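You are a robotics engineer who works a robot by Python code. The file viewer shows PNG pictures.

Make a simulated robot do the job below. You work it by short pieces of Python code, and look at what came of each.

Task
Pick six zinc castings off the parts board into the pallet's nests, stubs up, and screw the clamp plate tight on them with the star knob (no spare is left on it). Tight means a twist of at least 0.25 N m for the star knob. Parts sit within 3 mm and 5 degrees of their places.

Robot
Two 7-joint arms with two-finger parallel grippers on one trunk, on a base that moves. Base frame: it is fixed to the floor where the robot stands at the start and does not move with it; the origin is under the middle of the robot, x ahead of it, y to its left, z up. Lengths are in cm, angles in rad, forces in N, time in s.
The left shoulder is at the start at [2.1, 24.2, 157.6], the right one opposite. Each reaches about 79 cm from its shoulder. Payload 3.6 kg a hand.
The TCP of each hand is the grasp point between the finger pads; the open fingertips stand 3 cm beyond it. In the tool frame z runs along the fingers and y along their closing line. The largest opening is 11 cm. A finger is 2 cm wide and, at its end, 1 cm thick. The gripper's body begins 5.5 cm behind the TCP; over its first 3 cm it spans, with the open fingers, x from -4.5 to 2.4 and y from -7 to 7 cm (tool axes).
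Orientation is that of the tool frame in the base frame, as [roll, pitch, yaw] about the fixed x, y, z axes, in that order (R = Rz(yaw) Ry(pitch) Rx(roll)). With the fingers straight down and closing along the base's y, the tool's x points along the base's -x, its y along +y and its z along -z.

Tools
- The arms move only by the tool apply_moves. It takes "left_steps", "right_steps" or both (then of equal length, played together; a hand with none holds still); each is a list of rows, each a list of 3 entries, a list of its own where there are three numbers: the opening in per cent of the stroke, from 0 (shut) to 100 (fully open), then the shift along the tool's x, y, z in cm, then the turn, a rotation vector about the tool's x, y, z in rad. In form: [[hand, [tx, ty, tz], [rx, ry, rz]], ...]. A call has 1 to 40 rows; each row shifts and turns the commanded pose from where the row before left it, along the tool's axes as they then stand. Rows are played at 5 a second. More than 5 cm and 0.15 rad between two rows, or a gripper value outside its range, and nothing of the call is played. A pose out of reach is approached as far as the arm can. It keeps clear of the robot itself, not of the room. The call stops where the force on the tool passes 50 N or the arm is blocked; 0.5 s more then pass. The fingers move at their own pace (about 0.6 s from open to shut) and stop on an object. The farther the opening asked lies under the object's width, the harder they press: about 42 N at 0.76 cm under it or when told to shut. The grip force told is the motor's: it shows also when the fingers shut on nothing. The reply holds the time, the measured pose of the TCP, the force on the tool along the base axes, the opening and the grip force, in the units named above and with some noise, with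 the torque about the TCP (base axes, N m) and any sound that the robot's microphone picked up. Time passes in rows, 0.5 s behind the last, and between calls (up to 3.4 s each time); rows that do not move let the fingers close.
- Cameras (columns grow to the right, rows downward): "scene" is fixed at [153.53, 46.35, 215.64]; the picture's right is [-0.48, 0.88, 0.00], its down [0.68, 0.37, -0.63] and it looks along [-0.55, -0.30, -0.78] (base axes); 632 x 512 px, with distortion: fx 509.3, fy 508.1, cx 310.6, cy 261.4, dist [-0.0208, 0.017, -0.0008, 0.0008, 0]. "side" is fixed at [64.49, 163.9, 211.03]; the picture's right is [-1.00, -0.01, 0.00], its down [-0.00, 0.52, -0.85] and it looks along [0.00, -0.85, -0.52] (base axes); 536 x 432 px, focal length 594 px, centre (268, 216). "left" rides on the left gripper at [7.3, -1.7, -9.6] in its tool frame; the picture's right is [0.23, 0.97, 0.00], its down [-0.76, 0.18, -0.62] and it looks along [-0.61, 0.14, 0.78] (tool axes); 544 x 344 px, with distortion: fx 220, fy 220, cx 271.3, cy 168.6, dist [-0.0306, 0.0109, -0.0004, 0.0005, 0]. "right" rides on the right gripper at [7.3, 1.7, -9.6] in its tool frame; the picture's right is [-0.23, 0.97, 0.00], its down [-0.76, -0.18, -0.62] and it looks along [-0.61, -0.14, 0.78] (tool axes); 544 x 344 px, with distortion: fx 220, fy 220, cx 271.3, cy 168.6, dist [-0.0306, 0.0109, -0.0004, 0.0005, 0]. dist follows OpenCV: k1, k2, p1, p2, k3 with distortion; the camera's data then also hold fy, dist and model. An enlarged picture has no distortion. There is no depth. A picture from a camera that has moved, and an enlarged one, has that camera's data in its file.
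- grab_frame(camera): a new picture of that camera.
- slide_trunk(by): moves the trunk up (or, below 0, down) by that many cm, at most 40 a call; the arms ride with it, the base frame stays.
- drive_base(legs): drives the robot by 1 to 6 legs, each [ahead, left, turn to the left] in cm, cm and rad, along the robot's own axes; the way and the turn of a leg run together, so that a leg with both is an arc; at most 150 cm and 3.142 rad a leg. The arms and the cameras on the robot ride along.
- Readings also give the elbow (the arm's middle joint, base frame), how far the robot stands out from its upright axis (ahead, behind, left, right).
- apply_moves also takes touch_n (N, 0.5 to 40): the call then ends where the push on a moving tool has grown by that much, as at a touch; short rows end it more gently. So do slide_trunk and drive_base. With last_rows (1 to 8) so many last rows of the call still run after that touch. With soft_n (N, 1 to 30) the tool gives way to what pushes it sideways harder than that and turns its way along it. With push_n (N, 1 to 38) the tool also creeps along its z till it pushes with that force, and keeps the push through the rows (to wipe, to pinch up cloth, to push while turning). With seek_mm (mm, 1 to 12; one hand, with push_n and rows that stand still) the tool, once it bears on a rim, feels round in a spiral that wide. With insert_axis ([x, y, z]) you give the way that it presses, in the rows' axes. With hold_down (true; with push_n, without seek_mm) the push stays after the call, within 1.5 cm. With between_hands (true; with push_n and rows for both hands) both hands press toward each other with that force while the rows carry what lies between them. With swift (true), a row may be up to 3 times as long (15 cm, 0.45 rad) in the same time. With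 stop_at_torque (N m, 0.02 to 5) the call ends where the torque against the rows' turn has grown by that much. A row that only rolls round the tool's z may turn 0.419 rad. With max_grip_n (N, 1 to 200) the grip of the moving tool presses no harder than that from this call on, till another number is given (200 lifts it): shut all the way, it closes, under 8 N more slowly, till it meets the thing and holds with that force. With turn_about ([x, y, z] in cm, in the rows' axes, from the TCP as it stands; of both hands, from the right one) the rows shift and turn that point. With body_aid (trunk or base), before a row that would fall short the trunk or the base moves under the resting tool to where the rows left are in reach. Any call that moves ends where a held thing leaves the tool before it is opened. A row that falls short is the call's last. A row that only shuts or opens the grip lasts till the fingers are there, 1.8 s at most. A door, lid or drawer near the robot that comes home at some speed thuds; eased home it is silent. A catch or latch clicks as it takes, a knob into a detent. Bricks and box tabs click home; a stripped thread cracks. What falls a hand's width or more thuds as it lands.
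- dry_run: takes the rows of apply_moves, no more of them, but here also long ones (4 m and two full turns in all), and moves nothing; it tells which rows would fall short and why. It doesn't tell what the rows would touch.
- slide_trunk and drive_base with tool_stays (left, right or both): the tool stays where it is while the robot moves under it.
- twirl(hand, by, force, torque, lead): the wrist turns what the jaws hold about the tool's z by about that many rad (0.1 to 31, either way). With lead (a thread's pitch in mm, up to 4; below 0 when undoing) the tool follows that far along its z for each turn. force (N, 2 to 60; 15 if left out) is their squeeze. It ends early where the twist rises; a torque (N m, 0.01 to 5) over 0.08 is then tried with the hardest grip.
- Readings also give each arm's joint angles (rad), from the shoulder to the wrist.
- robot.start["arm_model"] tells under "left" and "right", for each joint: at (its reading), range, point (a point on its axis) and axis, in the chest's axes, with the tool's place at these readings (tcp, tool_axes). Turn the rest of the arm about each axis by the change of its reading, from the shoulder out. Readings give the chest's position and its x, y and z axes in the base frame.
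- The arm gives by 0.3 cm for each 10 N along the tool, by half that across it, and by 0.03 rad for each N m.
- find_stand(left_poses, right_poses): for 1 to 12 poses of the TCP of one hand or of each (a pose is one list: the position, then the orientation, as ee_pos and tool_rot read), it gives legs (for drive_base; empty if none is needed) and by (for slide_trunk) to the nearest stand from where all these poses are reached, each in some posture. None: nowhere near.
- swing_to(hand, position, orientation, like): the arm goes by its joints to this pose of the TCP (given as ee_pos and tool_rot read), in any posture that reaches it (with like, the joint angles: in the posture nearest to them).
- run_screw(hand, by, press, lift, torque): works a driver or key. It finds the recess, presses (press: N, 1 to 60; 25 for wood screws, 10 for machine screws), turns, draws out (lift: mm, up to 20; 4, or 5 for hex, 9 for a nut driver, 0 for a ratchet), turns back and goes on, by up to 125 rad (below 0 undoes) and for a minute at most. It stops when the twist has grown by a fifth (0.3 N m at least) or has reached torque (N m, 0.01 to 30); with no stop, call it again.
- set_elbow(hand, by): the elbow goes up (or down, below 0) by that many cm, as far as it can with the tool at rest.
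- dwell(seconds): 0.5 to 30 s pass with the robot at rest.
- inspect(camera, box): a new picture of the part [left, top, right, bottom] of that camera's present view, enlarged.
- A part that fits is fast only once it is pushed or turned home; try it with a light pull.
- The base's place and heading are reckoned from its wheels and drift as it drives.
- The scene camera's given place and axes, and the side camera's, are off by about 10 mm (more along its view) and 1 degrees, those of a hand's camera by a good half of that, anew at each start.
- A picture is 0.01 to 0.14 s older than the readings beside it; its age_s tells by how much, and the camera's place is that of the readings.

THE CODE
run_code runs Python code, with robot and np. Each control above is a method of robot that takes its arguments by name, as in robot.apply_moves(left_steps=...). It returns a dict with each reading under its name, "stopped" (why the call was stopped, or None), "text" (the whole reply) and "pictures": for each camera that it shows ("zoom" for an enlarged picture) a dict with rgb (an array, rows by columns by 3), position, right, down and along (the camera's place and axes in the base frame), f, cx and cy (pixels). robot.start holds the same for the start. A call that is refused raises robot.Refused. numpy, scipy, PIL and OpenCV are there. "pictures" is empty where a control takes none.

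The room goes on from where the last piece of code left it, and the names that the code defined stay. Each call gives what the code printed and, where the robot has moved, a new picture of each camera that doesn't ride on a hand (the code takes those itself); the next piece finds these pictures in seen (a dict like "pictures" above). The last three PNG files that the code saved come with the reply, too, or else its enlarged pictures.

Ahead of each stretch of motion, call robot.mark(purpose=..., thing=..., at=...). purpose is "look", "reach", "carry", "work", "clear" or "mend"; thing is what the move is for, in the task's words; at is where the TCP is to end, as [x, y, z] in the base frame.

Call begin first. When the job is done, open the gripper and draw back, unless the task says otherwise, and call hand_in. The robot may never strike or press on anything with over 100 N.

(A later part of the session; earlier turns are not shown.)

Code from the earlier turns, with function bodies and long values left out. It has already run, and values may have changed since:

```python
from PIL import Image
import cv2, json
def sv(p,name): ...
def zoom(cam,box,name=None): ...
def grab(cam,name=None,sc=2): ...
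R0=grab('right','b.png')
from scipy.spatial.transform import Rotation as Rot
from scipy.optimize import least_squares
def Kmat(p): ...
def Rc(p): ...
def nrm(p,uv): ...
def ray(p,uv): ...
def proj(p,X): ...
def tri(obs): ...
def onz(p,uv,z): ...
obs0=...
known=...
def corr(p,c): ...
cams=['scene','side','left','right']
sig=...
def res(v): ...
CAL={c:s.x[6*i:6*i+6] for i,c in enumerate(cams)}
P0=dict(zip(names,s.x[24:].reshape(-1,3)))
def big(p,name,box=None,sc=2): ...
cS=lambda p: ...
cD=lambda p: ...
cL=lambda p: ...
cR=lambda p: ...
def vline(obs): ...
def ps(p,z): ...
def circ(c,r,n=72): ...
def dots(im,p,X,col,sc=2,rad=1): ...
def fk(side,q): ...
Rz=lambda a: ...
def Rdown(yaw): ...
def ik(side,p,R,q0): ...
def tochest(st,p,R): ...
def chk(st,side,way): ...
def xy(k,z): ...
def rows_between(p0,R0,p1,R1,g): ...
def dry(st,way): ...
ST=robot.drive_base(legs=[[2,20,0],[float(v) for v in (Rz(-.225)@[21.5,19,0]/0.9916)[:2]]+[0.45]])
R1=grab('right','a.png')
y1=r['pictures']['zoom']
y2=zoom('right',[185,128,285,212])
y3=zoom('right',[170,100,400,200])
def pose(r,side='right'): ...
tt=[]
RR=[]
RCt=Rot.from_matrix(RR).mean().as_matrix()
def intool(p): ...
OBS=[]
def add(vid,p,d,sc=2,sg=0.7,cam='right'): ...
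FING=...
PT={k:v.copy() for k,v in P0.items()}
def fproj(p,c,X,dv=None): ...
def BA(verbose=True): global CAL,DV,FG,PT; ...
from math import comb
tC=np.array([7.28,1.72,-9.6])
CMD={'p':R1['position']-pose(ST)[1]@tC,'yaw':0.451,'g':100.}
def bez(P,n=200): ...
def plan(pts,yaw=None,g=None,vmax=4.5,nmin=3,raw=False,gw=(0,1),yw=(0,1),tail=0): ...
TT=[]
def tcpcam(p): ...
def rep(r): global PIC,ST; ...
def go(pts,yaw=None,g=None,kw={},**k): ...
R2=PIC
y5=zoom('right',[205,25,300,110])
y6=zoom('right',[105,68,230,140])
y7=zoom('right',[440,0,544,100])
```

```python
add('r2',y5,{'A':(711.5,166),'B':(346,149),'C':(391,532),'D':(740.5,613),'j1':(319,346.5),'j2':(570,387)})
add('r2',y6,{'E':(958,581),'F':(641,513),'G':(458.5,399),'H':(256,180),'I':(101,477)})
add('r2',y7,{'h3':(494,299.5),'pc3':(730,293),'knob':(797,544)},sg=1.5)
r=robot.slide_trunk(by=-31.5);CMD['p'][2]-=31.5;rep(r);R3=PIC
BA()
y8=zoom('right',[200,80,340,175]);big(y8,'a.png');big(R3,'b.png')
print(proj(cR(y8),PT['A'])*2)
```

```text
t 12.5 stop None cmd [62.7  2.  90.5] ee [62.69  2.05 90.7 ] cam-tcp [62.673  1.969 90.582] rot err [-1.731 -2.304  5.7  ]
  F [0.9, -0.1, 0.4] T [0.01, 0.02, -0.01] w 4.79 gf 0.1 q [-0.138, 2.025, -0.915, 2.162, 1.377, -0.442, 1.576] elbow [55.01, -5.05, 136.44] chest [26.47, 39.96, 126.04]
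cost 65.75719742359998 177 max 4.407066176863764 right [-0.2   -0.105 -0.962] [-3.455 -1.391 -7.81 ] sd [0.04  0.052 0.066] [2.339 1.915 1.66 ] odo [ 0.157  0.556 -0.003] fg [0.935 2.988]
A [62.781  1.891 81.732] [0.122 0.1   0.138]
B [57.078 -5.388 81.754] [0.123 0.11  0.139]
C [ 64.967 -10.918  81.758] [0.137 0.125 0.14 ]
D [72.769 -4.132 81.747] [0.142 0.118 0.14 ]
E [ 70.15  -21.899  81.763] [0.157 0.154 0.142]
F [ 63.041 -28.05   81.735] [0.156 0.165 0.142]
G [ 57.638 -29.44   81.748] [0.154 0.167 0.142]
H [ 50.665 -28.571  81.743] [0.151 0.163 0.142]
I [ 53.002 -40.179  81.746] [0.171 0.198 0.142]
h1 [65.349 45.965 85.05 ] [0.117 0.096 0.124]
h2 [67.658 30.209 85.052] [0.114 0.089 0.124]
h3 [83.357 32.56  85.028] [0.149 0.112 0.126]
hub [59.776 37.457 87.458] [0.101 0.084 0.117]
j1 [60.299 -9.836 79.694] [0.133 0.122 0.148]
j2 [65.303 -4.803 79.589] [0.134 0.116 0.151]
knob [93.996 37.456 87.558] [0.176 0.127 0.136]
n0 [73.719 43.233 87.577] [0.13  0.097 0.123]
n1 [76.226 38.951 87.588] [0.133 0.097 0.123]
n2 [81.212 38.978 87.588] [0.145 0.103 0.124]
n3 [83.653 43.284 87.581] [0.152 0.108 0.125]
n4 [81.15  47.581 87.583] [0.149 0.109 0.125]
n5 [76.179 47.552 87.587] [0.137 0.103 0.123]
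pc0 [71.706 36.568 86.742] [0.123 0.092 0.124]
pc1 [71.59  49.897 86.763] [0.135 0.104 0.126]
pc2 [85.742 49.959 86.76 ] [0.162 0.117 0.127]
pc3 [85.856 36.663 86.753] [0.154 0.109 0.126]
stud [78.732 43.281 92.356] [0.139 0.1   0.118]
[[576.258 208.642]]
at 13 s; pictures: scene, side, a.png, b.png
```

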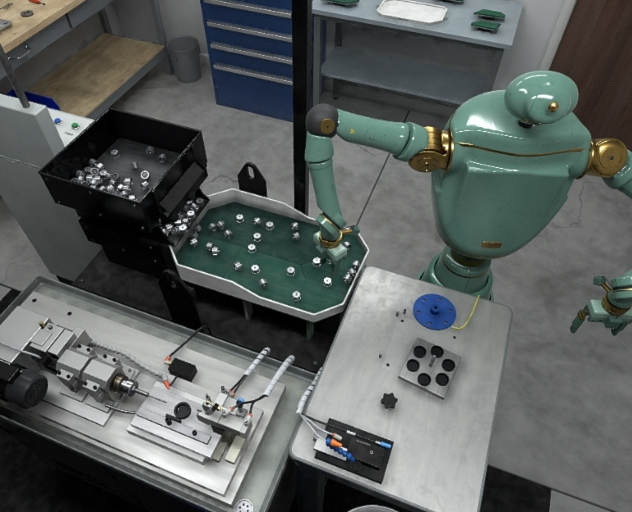

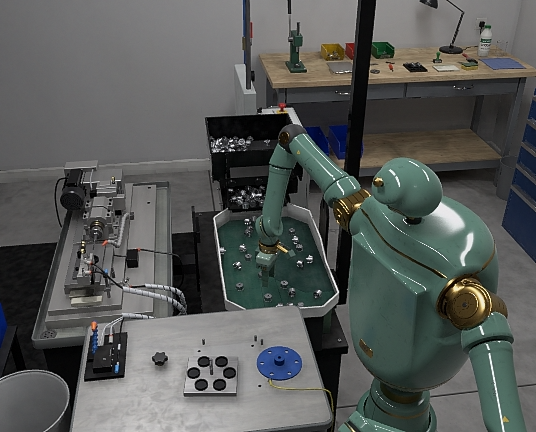

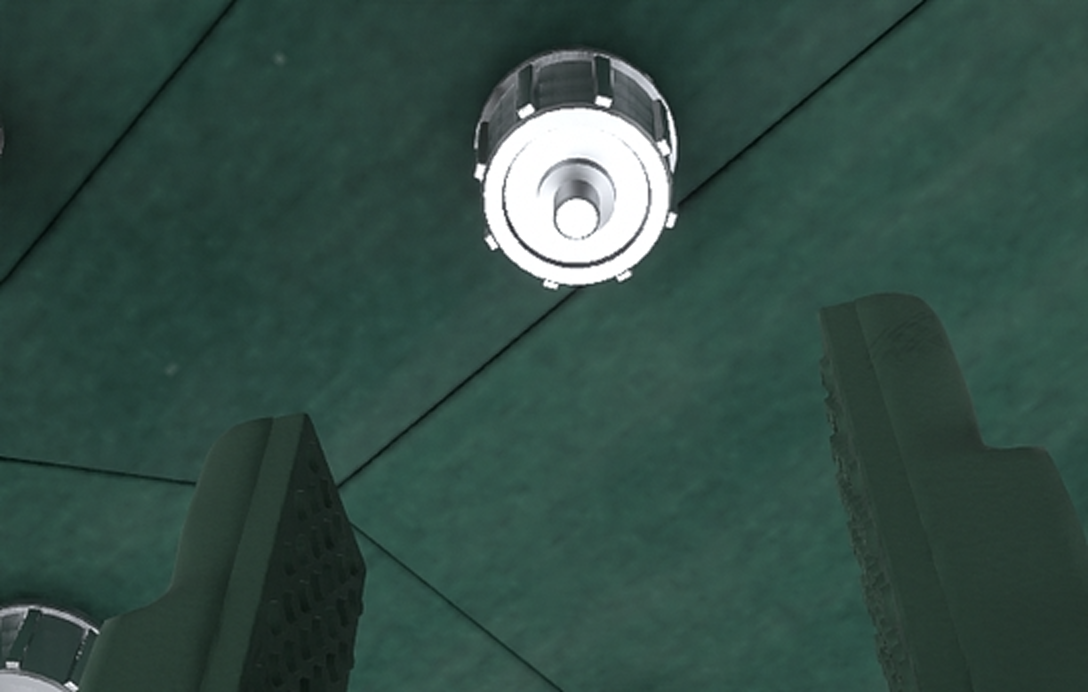

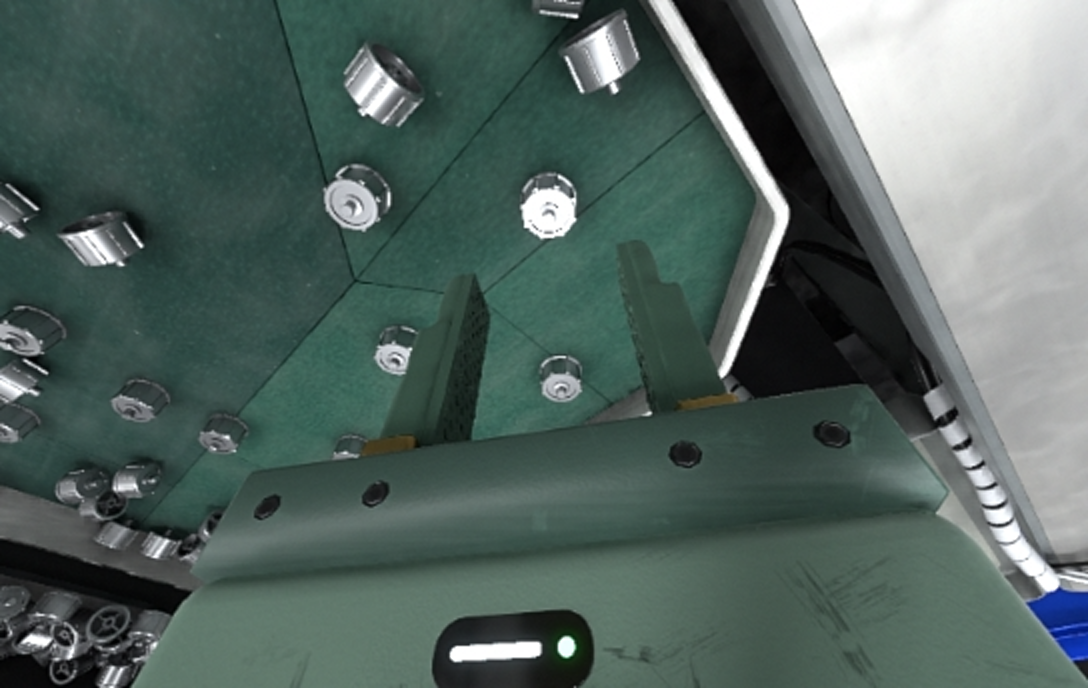

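```python
print(ST['text'])
y9=zoom('right',[140,70,310,215]);big(y9,'a.png')
y10=zoom('right',[0,140,140,235]);big(y10,'b.png')
y11=zoom('right',[250,0,350,62]);big(y11,'c.png')
```

```text
t: 12.5
left_ee_pos: [44.3, 81.35, 89.67]
left_tool_rot: [3.141, 0.001, -2.689]
left_force: [-0.6, 0.0, -0.4]
left_wrist_torque: [0.02, 0.0, 0.02]
left_gripper_width: 11.0
left_grasp_force: 0.1
left_joint angles: [0.759, 1.049, -1.065, 2.026, 1.621, -1.782, 1.443]
left_elbow: [17.36, 91.19, 112.8]
right_ee_pos: [62.69, 2.05, 90.7]
right_tool_rot: [-3.14, 0.003, 2.744]
right_force: [0.9, -0.1, 0.4]
right_wrist_torque: [0.01, 0.02, -0.01]
right_gripper_width: 4.79
right_grasp_force: 0.1
right_joint angles: [-0.138, 2.025, -0.915, 2.162, 1.377, -0.442, 1.576]
right_elbow: [55.01, -5.05, 136.44]
trunk travel left (down, up): [-37.4, 38.9]
robot x, y, heading: [23.45, 38.48, 0.449]
stands out: [42.8, 31.6, 57.3, 59.8]
chest position: [26.47, 39.96, 126.04]
chest axes: [[0.8965, 0.4338, -0.09], [-0.4355, 0.9002, 0.0001], [0.0811, 0.0391, 0.9959]]
at 13 s; pictures: a.png, b.png, c.png
```

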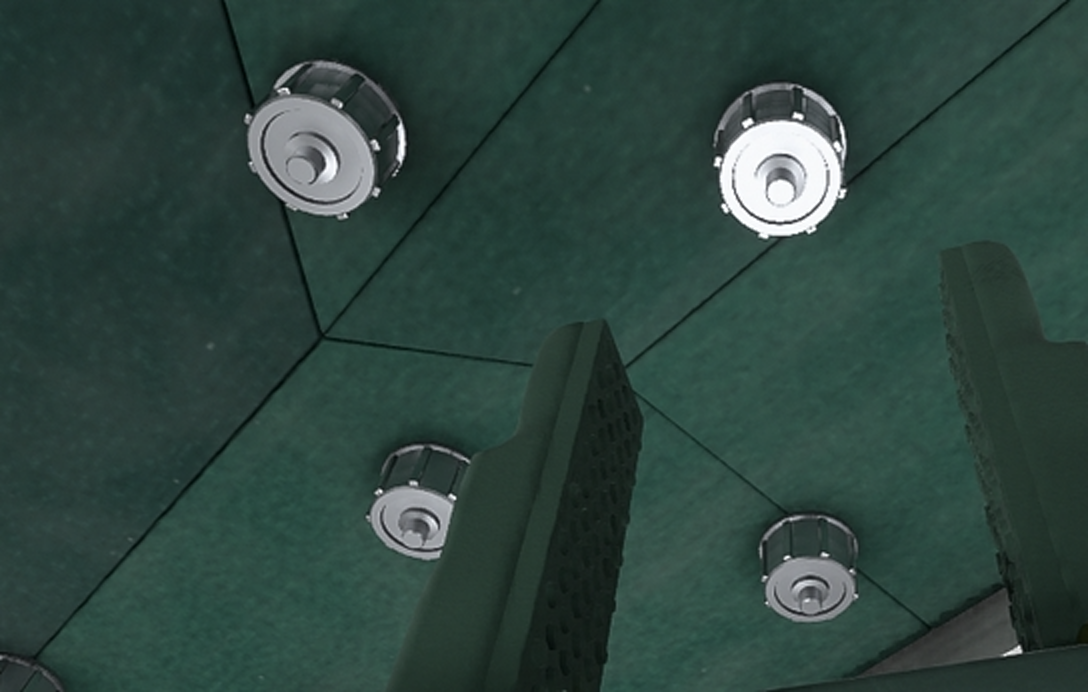

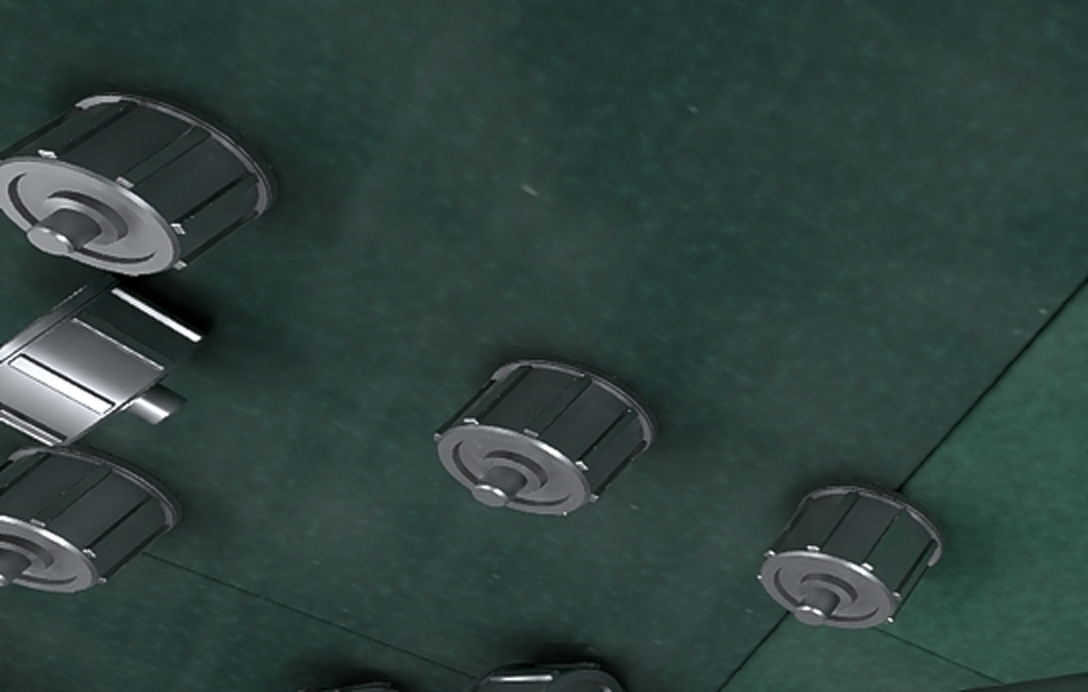

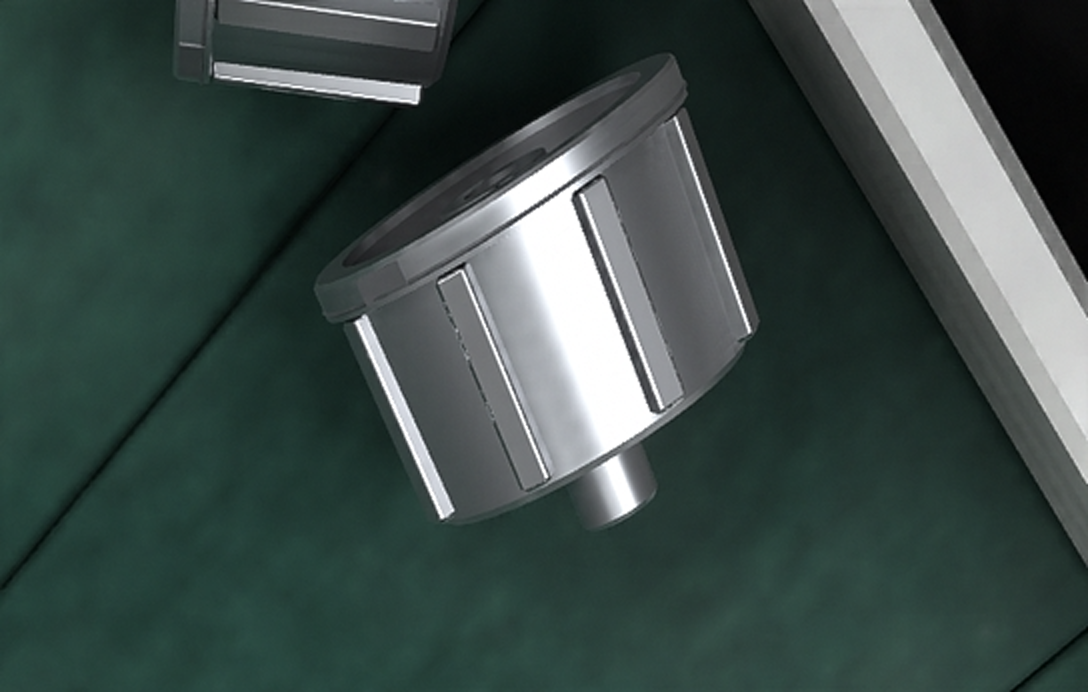

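```python
add('r3',y8,{'A':(576.5,218)})
add('r3',y9,{'A':(780.5,191),'B':(301,169),'C':(413,535),'D':(811.5,604),'j1':(322.5,337)})
add('r3',y10,{'H':(49,241),'G':(490,495),'F':(811,615.5)},sg=1.2)
FING+=[(y8,(306/2,413/2),(1,-1),4.79),(y8,(367/2,567/2),(-1,-1),4.79),(y8,(819/2,309/2),(1,1),4.79)]
BA()
def ov(p,name,items,sc=2,gam=1.0):
    im=cv2.resize(p['rgb'],None,fx=sc,fy=sc,interpolation=cv2.INTER_CUBIC)
    im=(255*(im/255.)**gam).astype(np.uint8)
    for X,col in items:
        for u in proj(p,X):
            if abs(u).max()<5000: cv2.circle(im,(int(round((u[0]*sc-.25)*16)),int(round((u[1]*sc-.25)*16))),14,col,-1,cv2.LINE_AA,4)
    Image.fromarray(im).save(name)
RED,GRN,YEL,CY=(255,0,0),(0,255,0),(255,255,0),(0,255,255)
def castm(t): 
    t=np.array(t);return [(circ(t,.27,12),RED),(circ(t-[0,0,.5],1.2,36),RED),(circ(t-[0,0,2.1],1.4,36),YEL)]
ov(cR(y9),'a.png',sum([castm(PT[k]) for k in 'ABCD'],[]))
ov(cR(y10),'b.png',sum([castm(PT[k]) for k in 'FGH'],[]))
def nestm(t):
    t=np.array(t);return [(circ(t,1.85,36),RED),(circ(t,1.55,36),GRN),(circ(t-[0,0,.6],1.55,36),CY),(circ(t-[0,0,.8],1.85,36),YEL)]
ov(cR(y2),'c.png',sum([nestm(PT['n%d'%i]) for i in (0,2,4)],[]),gam=.5)
```

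```text
cost 75.26909971712357 201 max 4.458752944545049 right [-0.205 -0.123 -0.939] [-4.554 -0.706 -7.78 ] sd [0.033 0.045 0.062] [1.801 1.67  1.574] odo [ 0.145  0.602 -0.003] fg [0.937 2.981]
A [62.901  1.839 81.689] [0.071 0.059 0.107]
B [57.169 -5.433 81.702] [0.072 0.069 0.108]
C [ 65.057 -10.953  81.694] [0.085 0.08  0.108]
D [72.876 -4.155 81.688] [0.091 0.074 0.108]
E [ 70.269 -21.95   81.708] [0.102 0.102 0.111]
F [ 63.162 -28.109  81.686] [0.102 0.109 0.11 ]
G [ 57.754 -29.5    81.694] [0.102 0.111 0.11 ]
H [ 50.768 -28.635  81.696] [0.101 0.11  0.109]
I [ 53.116 -40.249  81.691] [0.12  0.135 0.111]
h1 [65.415 45.986 85.001] [0.096 0.08  0.104]
h2 [67.736 30.214 85.001] [0.084 0.068 0.104]
h3 [83.455 32.574 84.978] [0.112 0.089 0.107]
hub [59.838 37.465 87.408] [0.08  0.069 0.1  ]
j1 [60.385 -9.874 79.563] [0.081 0.08  0.119]
j2 [65.407 -4.838 79.53 ] [0.084 0.076 0.125]
knob [94.105 37.484 87.521] [0.134 0.103 0.118]
n0 [73.797 43.255 87.535] [0.103 0.079 0.105]
n1 [76.31  38.969 87.545] [0.102 0.077 0.105]
n2 [81.303 38.998 87.546] [0.111 0.083 0.107]
n3 [83.745 43.311 87.54 ] [0.119 0.088 0.107]
n4 [81.236 47.612 87.542] [0.12  0.089 0.107]
n5 [76.258 47.581 87.545] [0.111 0.085 0.106]
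pc0 [71.785 36.582 86.698] [0.094 0.073 0.106]
pc1 [71.662 49.927 86.72 ] [0.112 0.087 0.108]
pc2 [85.832 49.996 86.718] [0.13  0.096 0.11 ]
pc3 [85.955 36.683 86.71 ] [0.117 0.087 0.108]
stud [78.815 43.304 92.32 ] [0.11  0.082 0.104]
at 13 s; pictures: a.png, b.png, c.png
```

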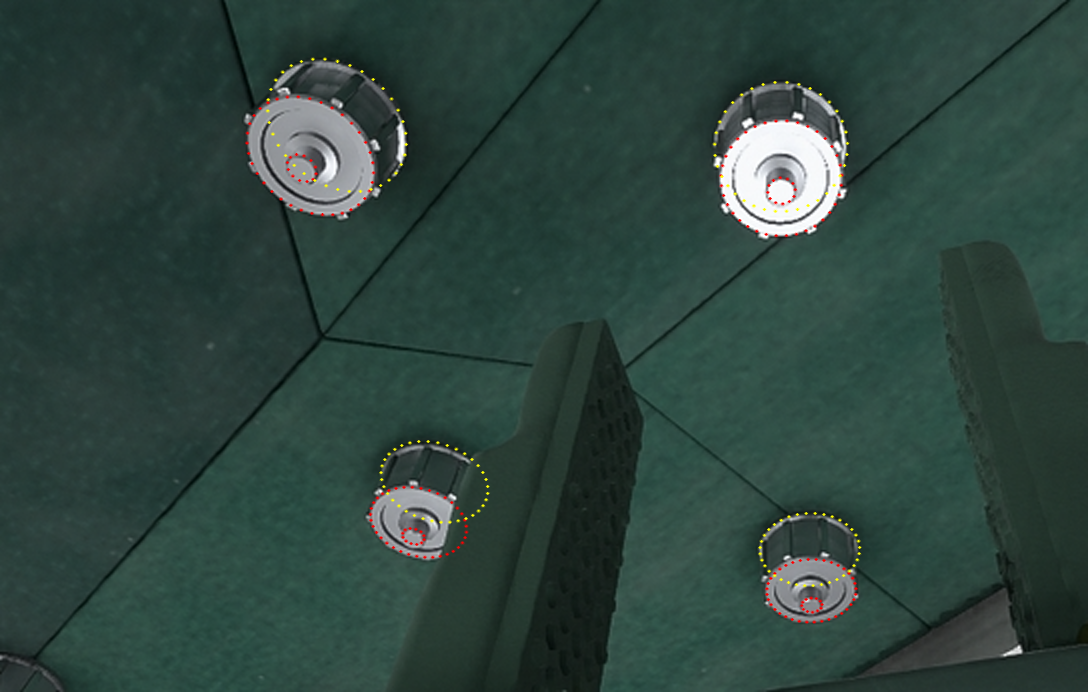

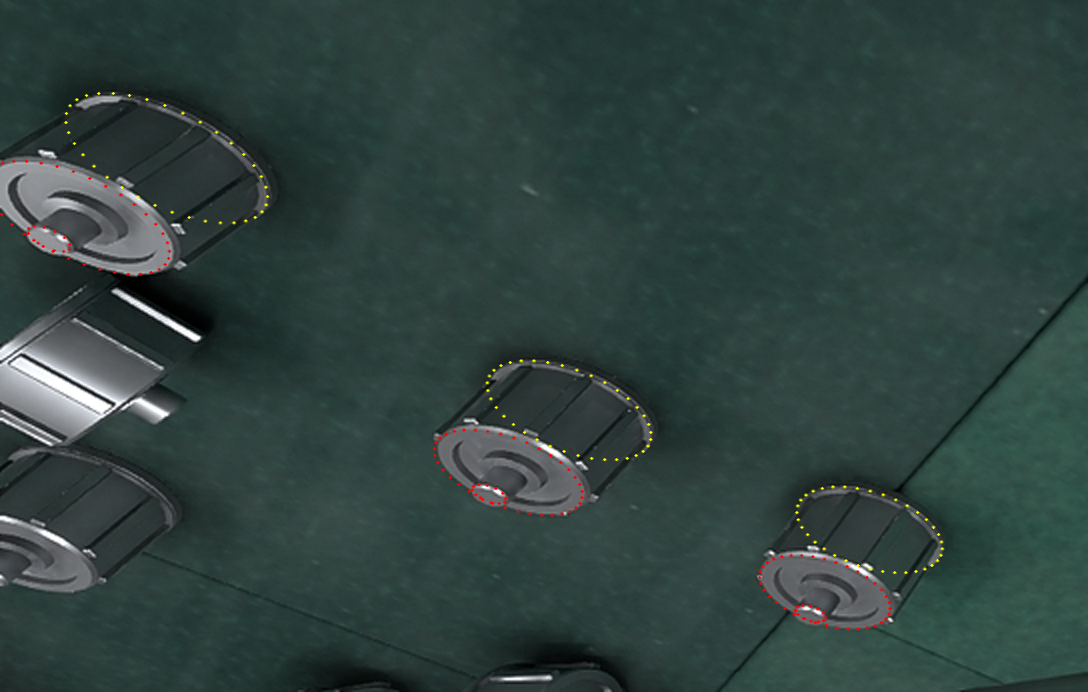

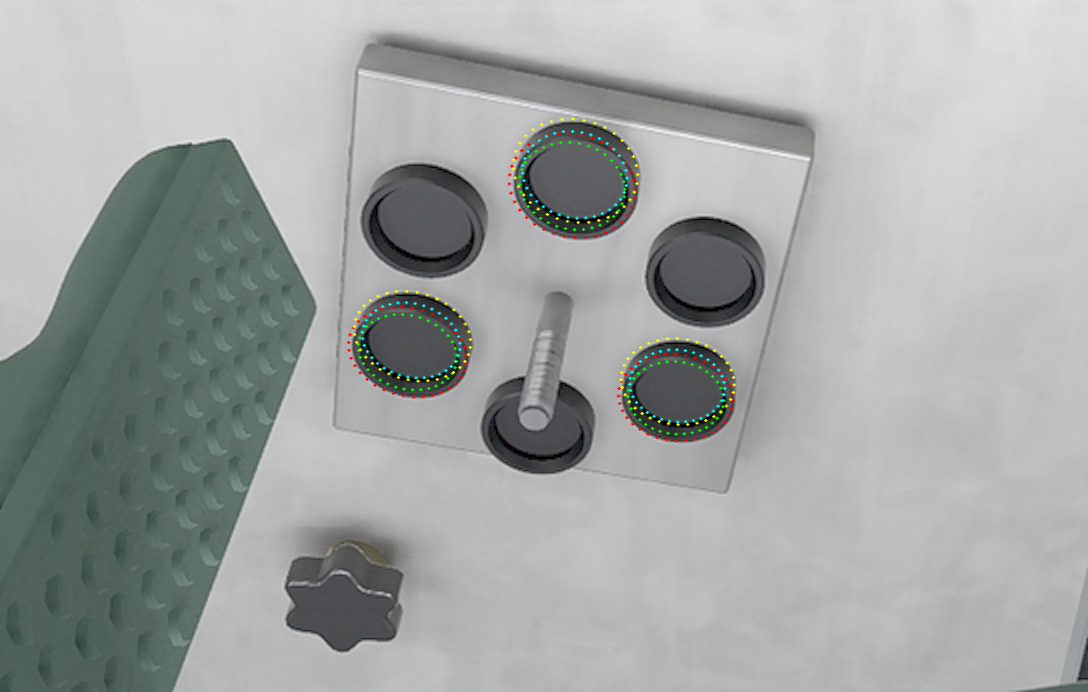

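```python
Z0=[0,0,0]
def grip(g,n=1,**kw):
    r=robot.apply_moves(right_steps=[[g,Z0,Z0]]*n,**kw);CMD['g']=g;rep(r);return r
go([[PT['A'][0],PT['A'][1],88],[PT['A'][0],PT['A'][1],83.27]],vmax=2.5)
ya=zoom('right',[215,100,335,205]);ov(cR(ya),'a.png',castm(PT['A']))
print('stub in world',onz(cR(ya),proj(cR(ya),PT['A'])[0],81.69))
grip(0,max_grip_n=20)
yb=zoom('right',[215,100,335,205]);ov(cR(yb),'b.png',castm(PT['A']))
```

```text
t 14.0 stop None cmd [62.901  1.839 83.27 ] ee [62.8   1.99 83.26] cam-tcp [62.837  1.959 83.341] rot err [-1.109 -4.265  4.717]
  F [0.2, 0.2, -0.3] T [0.0, -0.01, -0.04] w 4.79 gf 0.0 q [-0.18, 1.742, -0.855, 1.984, 1.253, -0.569, 1.632] elbow [54.54, -7.98, 128.5] chest [26.48, 39.97, 126.06]
   ["right joints allow a turn about the tool's z of: [1.396, -6.283]"]
stub in world [62.9    1.839 81.69 ]
t 15.8 stop None cmd [62.901  1.839 83.27 ] ee [62.81  1.96 83.25] cam-tcp [62.846  1.924 83.336] rot err [-2.105 -2.748  5.499]
  F [-0.6, -1.0, 0.2] T [0.0, 0.03, -0.02] w 2.67 gf 20.4 q [-0.18, 1.742, -0.853, 1.983, 1.258, -0.572, 1.625] elbow [54.71, -7.61, 128.5] chest [26.47, 39.97, 126.06]
   ["right joints allow a turn about the tool's z of: [1.396, -6.283]"]
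at 16 s; pictures: scene, side, a.png, b.png
```

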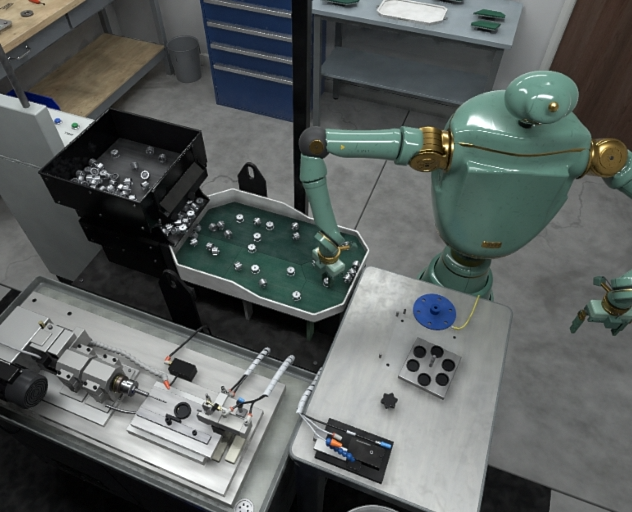

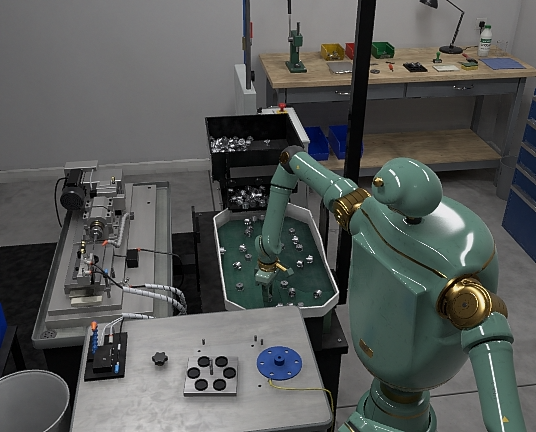

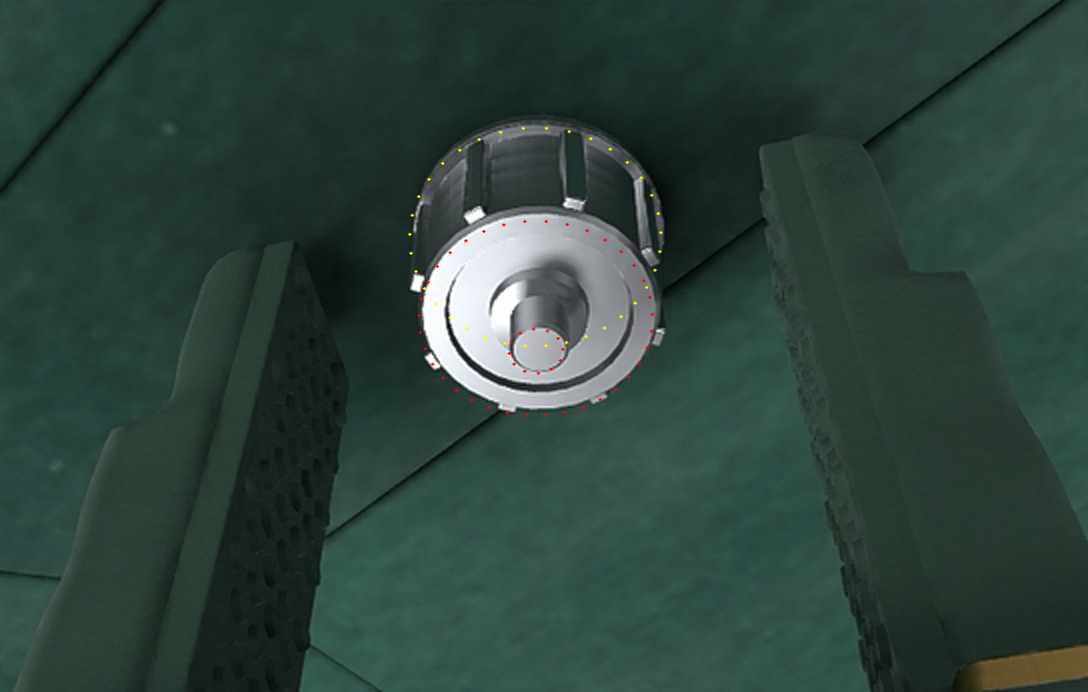

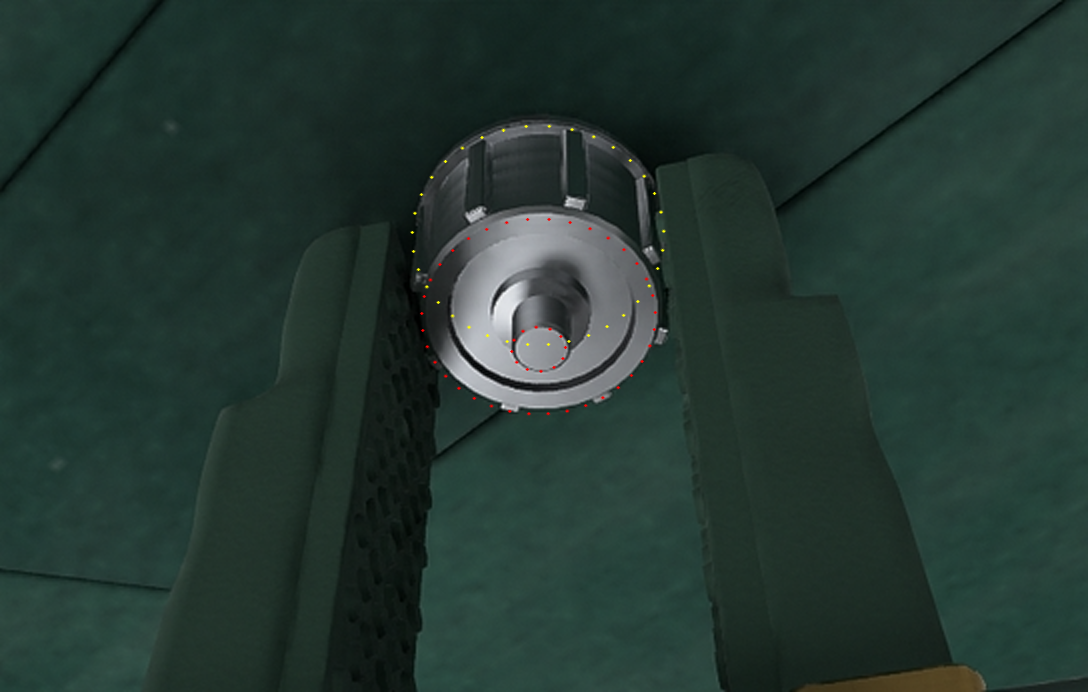

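```python
add('r4',ya,{'A':(539.5,349)},sg=1)
def castm(t): 
    t=np.array(t);return [(circ(t,.27,12),RED),(circ(t-[0,0,.6],1.24,36),RED),(circ(t-[0,0,2.2],1.4,36),YEL)]
def nestm(t):
    t=np.array(t);return [(circ(t,1.8,48),RED),(circ(t,1.5,48),GRN),(circ(t-[0,0,.6],1.5,48),CY)]
def arc(end,up0,up1):
    a=CMD['p'];b=np.array(end,float)
    return [[a[0],a[1],up0],[a[0],a[1],up0+1],[b[0],b[1],up1+1],[b[0],b[1],up1],b]
n=PT['n3'];robot.mark(purpose='carry',thing='first zinc casting into its nest',at=[float(n[0]),float(n[1]),90.8])
go(arc([n[0],n[1],93.3],98,99),yaw=0.2)
yc=zoom('right',[205,70,345,195]);ov(cR(yc),'a.png',sum([nestm(PT['n%d'%i]) for i in range(6)],[])+[(circ(PT['stud'],.35,12),YEL)],gam=.6)
yd=zoom('right',[170,20,380,190]);ov(cR(yd),'b.png',sum([nestm(PT['n%d'%i]) for i in range(6)],[])+[(circ(PT['stud'],.35,12),YEL)],gam=.6)
```

```text
t 20.4 stop None cmd [83.745 43.311 93.3  ] ee [83.61 43.39 93.34] cam-tcp [83.709 43.448 93.324] rot err [ 0.85   0.756 -1.447]
  F [0.4, -0.1, -0.3] T [-0.01, -0.03, 0.0] w 2.67 gf 20.7 q [0.995, 0.365, -0.749, 1.194, 1.56, -2.19, 1.511] elbow [65.12, 21.51, 109.11] chest [26.49, 39.99, 126.05]
   ["right joints allow a turn about the tool's z of: [1.396, -4.363]"]
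at 20 s; pictures: scene, side, a.png, b.png
```

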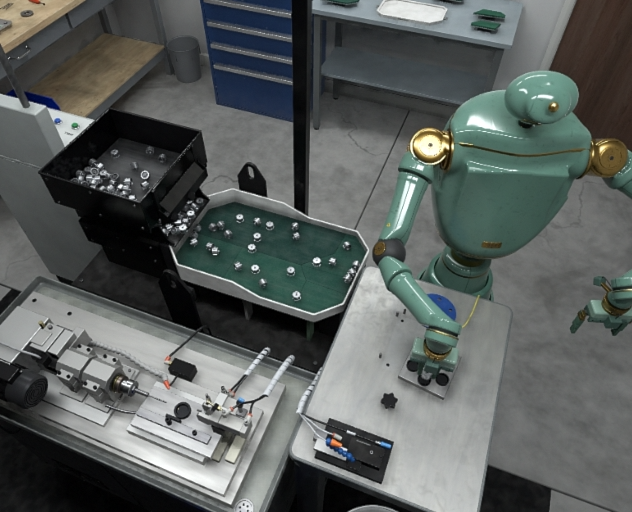

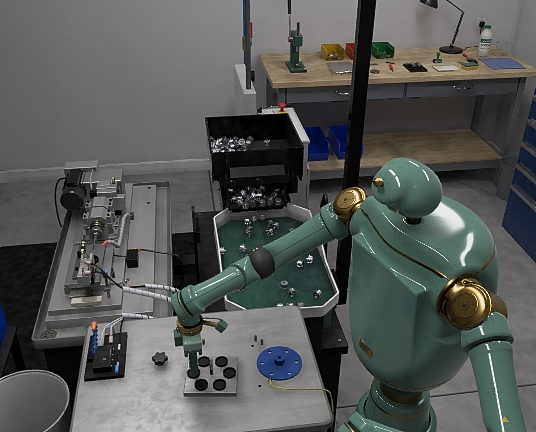

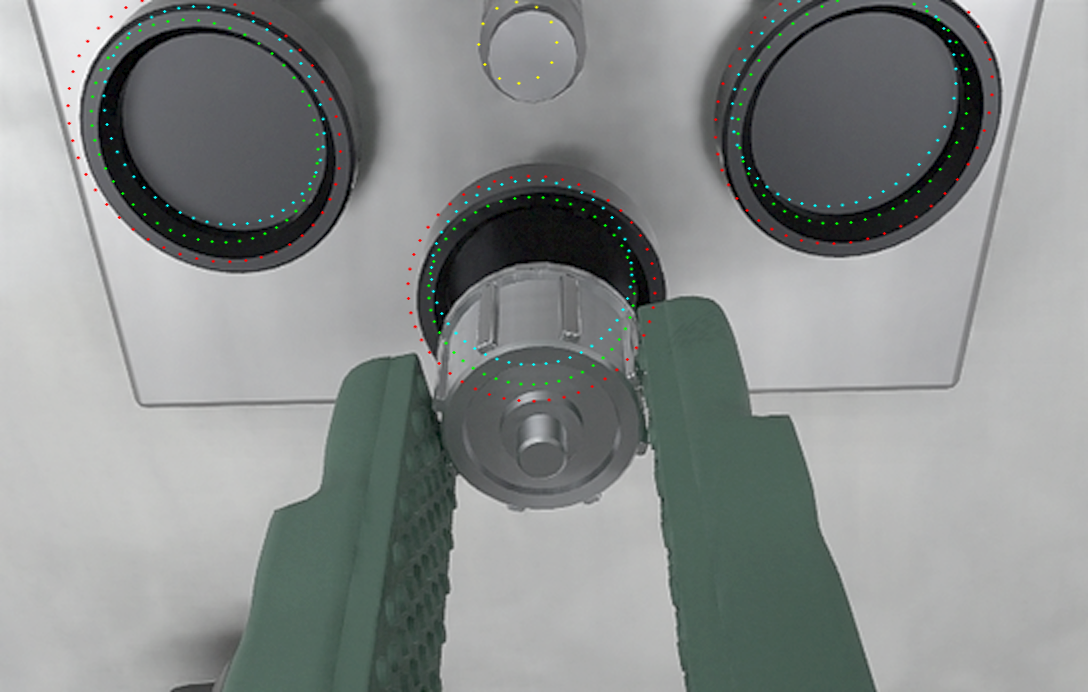

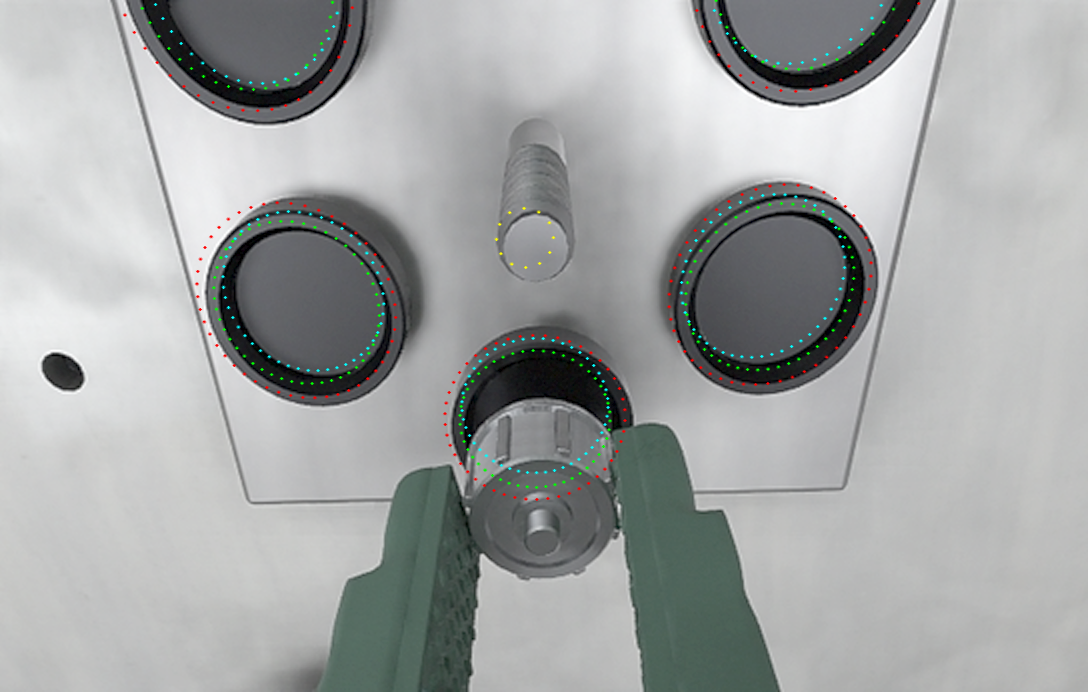

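```python
from scipy.ndimage import map_coordinates,gaussian_filter
def gray(p,gam=.5): return gaussian_filter((p['rgb'].astype(float).mean(2)/255)**gam*255,0.7)
def pj(p,X):
    c=(X-p['position'])@Rc(p);return c[:,:2]/c[:,2:]*p['f']+[p['cx'],p['cy']]
def edges(p,G,X,Xo,sign,w,thr):
    u=pj(p,X);t=pj(p,Xo[0])-u;o=pj(p,Xo[1])-u
    n=np.c_[-t[:,1],t[:,0]];n/=np.linalg.norm(n,axis=1)[:,None];n*=np.sign((n*o).sum(1))[:,None]
    s=np.arange(-w,w+.01,.25);Q=u[:,None]+s[None,:,None]*n[:,None]-.25
    V=map_coordinates(G,[Q[...,1],Q[...,0]],order=1,mode='nearest');D=np.gradient(V,.25,axis=1);D=D*sign if sign else abs(D)
    D=gaussian_filter(D,(0,1.5));k=D.argmax(1);H,W=G.shape
    ok=(D.max(1)>thr)&(k>0)&(k<len(s)-1)&(u[:,0]>w)&(u[:,0]<W-w)&(u[:,1]>w)&(u[:,1]<H-w)
    return u+s[k][:,None]*n,n,ok
def fitc(views,model,x0,ws=(8,4,2),prior=None,thr=4,n=72,gf=gray):
    # model(x)-> list of (centre, radius, sign, part) ; views: (picture, mask function)
    x=np.array(x0,float);a=np.linspace(0,2*np.pi,n,endpoint=False);E=np.c_[np.cos(a),np.sin(a),0*a];T=np.c_[-np.sin(a),np.cos(a),0*a]
    Gs=[gf(p) for p,_ in views]
    for w in ws:
        M=[]
        for (p,mk),G in zip(views,Gs):
            for j,(c,r,sg,part) in enumerate(model(x)):
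                X=c+r*E;q,nn,ok=edges(p,G,X,(X+.01*T,X+.01*E),sg,w,thr)
                d=(X-p['position']);f=(d*E).sum(1)/np.linalg.norm(d,axis=1)
                if part=='far': ok&=f>0.03
                if part=='near': ok&=f<-0.03
                if mk: ok&=mk(q)
                M.append((p,j,q[ok],nn[ok],ok))
        def res(x):
            m=model(x);r=[((pj(p,m[j][0]+m[j][1]*E[ok])-q)*nn).sum(1) for p,j,q,nn,ok in M if ok.any()]
            if prior: r.append(prior(x))
            return np.concatenate(r)
        s=least_squares(res,x,loss='cauchy',f_scale=.7);x=s.x
    return x,len(s.fun),float(np.median(abs(s.fun)))
def nestc(x,i): 
    a=x[3]+np.pi+i*np.pi/3;return np.array([x[0]+x[4]*np.cos(a),x[1]+x[4]*np.sin(a),x[2]])
def palm(idx,inner=True):
    return lambda x:[(nestc(x,i),x[5],1,'far') for i in idx]+([(nestc(x,i),x[6],1,'far') for i in idx] if inner else [])
def handmask(p):
    def mk(q):
        v=(q-[p['cx'],p['cy']])/p['f'];return ~((v[:,1]>-.22)&(abs(v[:,0])<.32))
    return mk
x0=[78.85,43.45,87.54,.006,5,1.8,1.5]
print(fitc([(cR(yd),handmask(yd))],palm(range(6)),x0,prior=lambda x:[(x[4]-5)/.001]))
print(fitc([(cR(yc),handmask(yc))],palm(range(6)),x0,prior=lambda x:[(x[4]-5)/.001]))
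x0=[78.8,43.35,87.54,.006,5,1.8,1.5]
print(fitc([(cR(y2),None)],palm(range(6)),x0,ws=(3,2,2),prior=lambda x:[(x[4]-5)/.001]))
print(fitc([(cR(y2),None)],palm(range(6)),x0,ws=(3,2,2),prior=lambda x:[(x[2]-87.54)/.001]))
def tl(p): 
    q=intool(p);q.pop('_R',None);return cR(q)
for z in (1.55,1.6,1.65,1.7): print(onz(tl(yb),(541.5/2,349/2),z),onz(tl(yc),(542/2,458/2),z))
print(np.mean(TT,0),np.std(TT,0))
```

```text
(array([78.972, 43.43 , 87.475,  0.004,  5.   ,  1.831,  1.593]), 244, 0.23218340781877012)
(array([78.973, 43.43 , 87.465,  0.004,  5.   ,  1.831,  1.601]), 159, 0.22224733898550258)
(array([79.009, 43.37 , 87.328,  0.004,  5.   ,  1.832,  1.608]), 333, 0.009449536599742332)
(array([78.837, 43.376, 87.54 ,  0.004,  4.976,  1.823,  1.6  ]), 333, 0.009449498246130752)
[-0.016 -0.011  1.55 ] [ 0.006 -0.005  1.55 ]
[-0.05  -0.019  1.6  ] [-0.027 -0.013  1.6  ]
[-0.084 -0.026  1.65 ] [-0.061 -0.02   1.65 ]
[-0.118 -0.033  1.7  ] [-0.095 -0.027  1.7  ]
[ 7.246  1.668 -9.636] [0.044 0.044 0.091]
at 20 s; pictures: none, as the robot has not moved
```

```python
PAL=np.array([78.965,43.43,87.5,.004,4.99,1.83,1.6])
robot.mark(purpose='carry',thing='first zinc casting into its nest',at=[83.93,43.44,90.7])
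go([[83.95,43.32,92.6],[83.95,43.32,92],[83.95,43.32,90.68]],vmax=.8,kw=dict(touch_n=6))
def nestm(t):
    t=np.array(t);return [(circ(t,1.83,48),RED),(circ(t,1.6,48),GRN)]
def palov(): return sum([nestm(nestc(PAL,i)) for i in range(6)],[])
ye=zoom('right',[205,70,345,195]);ov(cR(ye),'a.png',palov()+castm(nestc(PAL,3)+[0,0,1.6]),gam=.6)
zz=zoom('side',[165,335,255,407]);big(zz,'b.png')
```

```text
t 22.6 stop stopped in row 6 (right hand): the force on the tool changed by as much as was asked; the commanded pose now lies on the row's line, as far along as the tool got cmd [83.95 43.32 90.68] ee [83.91 43.36 91.  ] cam-tcp [83.976 43.506 90.852] rot err [-0.937  1.064 -2.073]
  F [-1.6, 0.6, 3.2] T [-0.01, 0.02, -0.02] w 2.67 gf 20.6 q [0.976, 0.346, -0.752, 1.129, 1.478, -2.096, 1.426] elbow [64.63, 21.89, 108.46] chest [26.45, 39.99, 126.05]
   ["right joints allow a turn about the tool's z of: [1.571, -4.363]", "stopped in row 6 (right hand): the force on the tool changed by as much as was asked; the commanded pose now lies on the row's line, as far along as the tool got"]
at 23 s; pictures: scene, side, a.png, b.png
```

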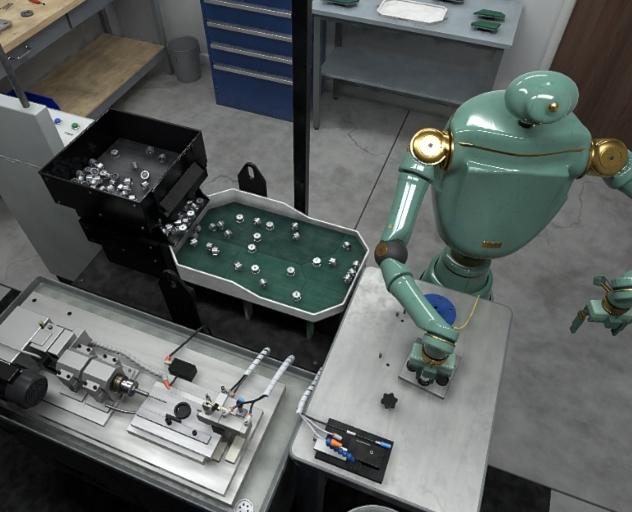

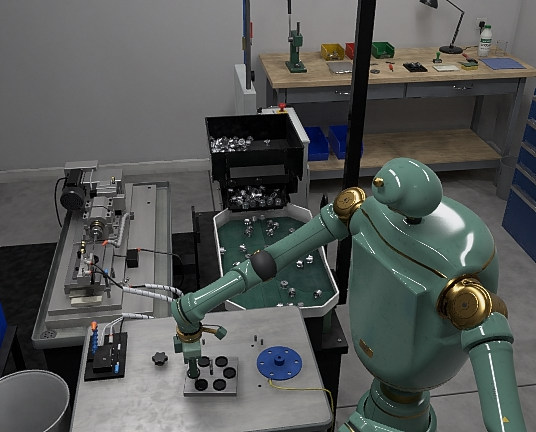

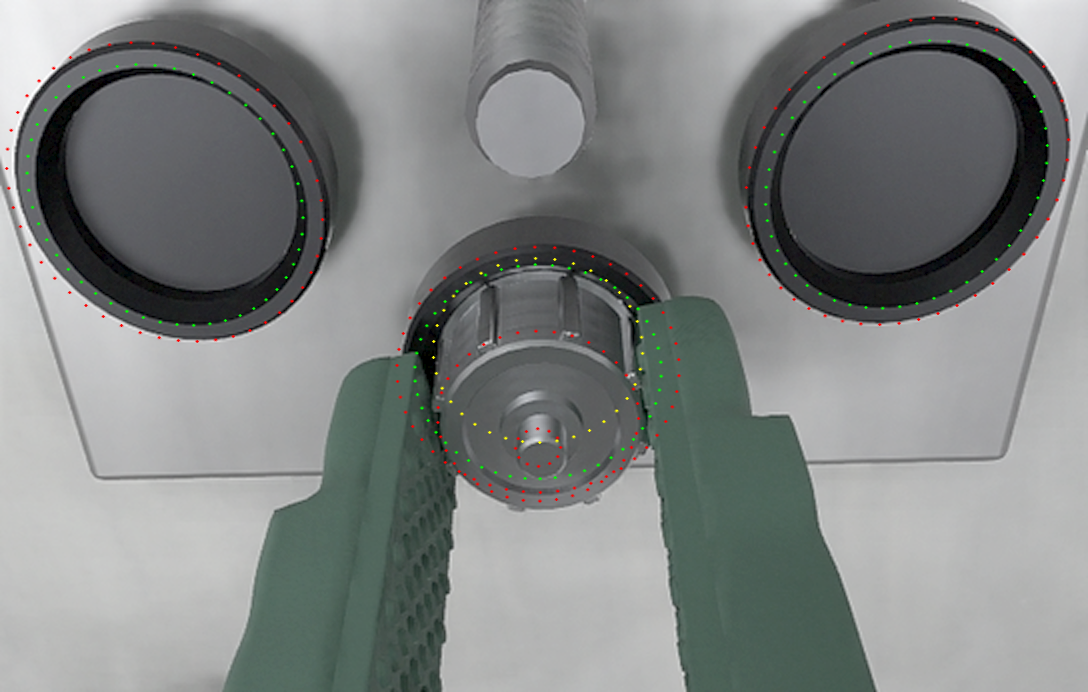

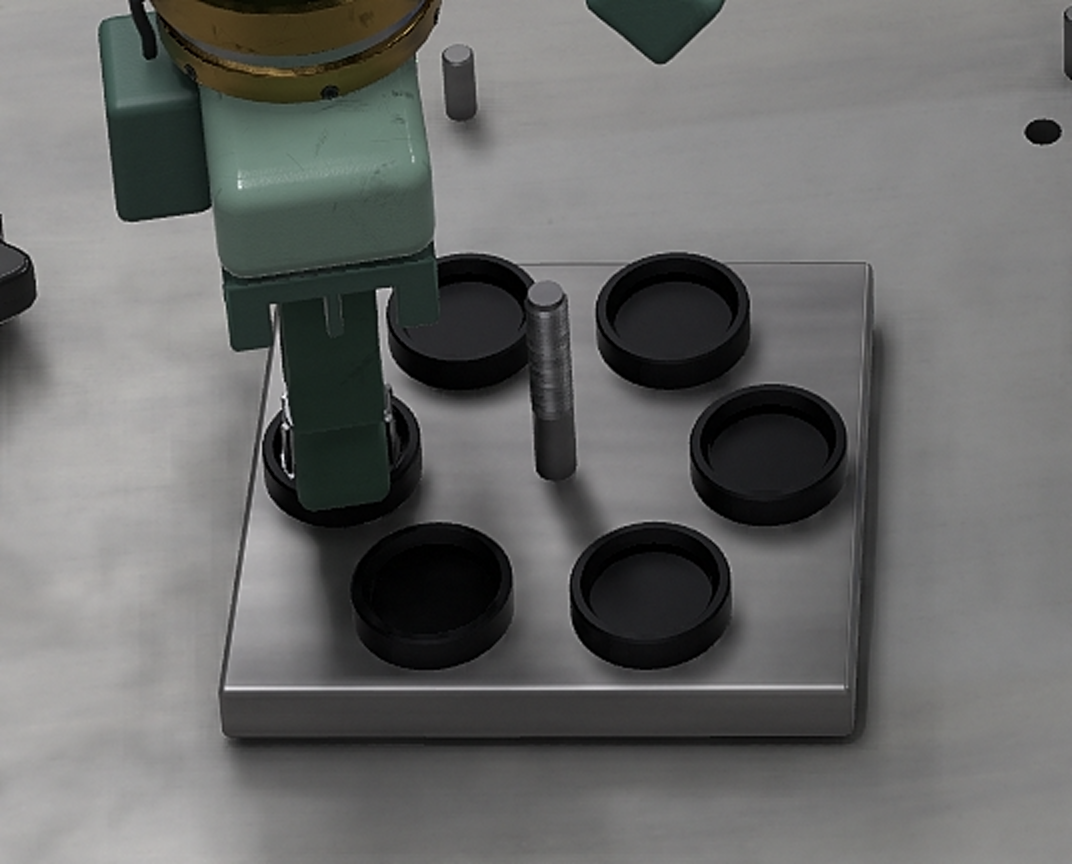

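```python
def fitpal(p,idx,x0=None,ws=(8,4,2)):
    x,n,m=fitc([(cR(p),handmask(p))],palm(idx),PAL if x0 is None else x0,ws=ws,prior=lambda x:[(x[4]-4.99)/.0002,(x[5]-1.827)/.001,(x[6]-1.597)/.001,(x[3]-.004)/.002]);print('pal',x,n,round(m,2));return x
x=fitpal(ye,[2,4])
xf=fitc([(cR(ye),handmask(ye))],lambda y:[(nestc(x,i)-[0,0,y[0]],y[1],-1,'far') for i in (2,4)],[.55,1.47],ws=(5,3,2));print('floor',xf)
def fitcast(p,c0):
    # top rim groove and stub circles
    return fitc([(p,None)],lambda y:[(np.array([y[0],y[1],c0[2]-.6]),1.24,0,'far')],c0[:2],ws=(6,3,2))
t,R=tcpcam(ye);cc=t+R@[-.04,-.015,1.63]
print('stub top rel. nest rim',cc-nestc(x,3))
ov(cR(ye),'a.png',sum([nestm(nestc(x,i))+[(circ(nestc(x,i)-[0,0,xf[0][0]],xf[0][1],48),CY)] for i in (2,3,4)],[])+castm(cc),gam=.6)
```

```text
pal [78.997 43.479 87.415  0.004  4.99   1.827  1.597] 108 0.26
floor (array([0.59 , 1.426]), 63, 0.19790498074078283)
stub top rel. nest rim [ 0.03  -0.003  1.807]
at 23 s; pictures: a.png
```

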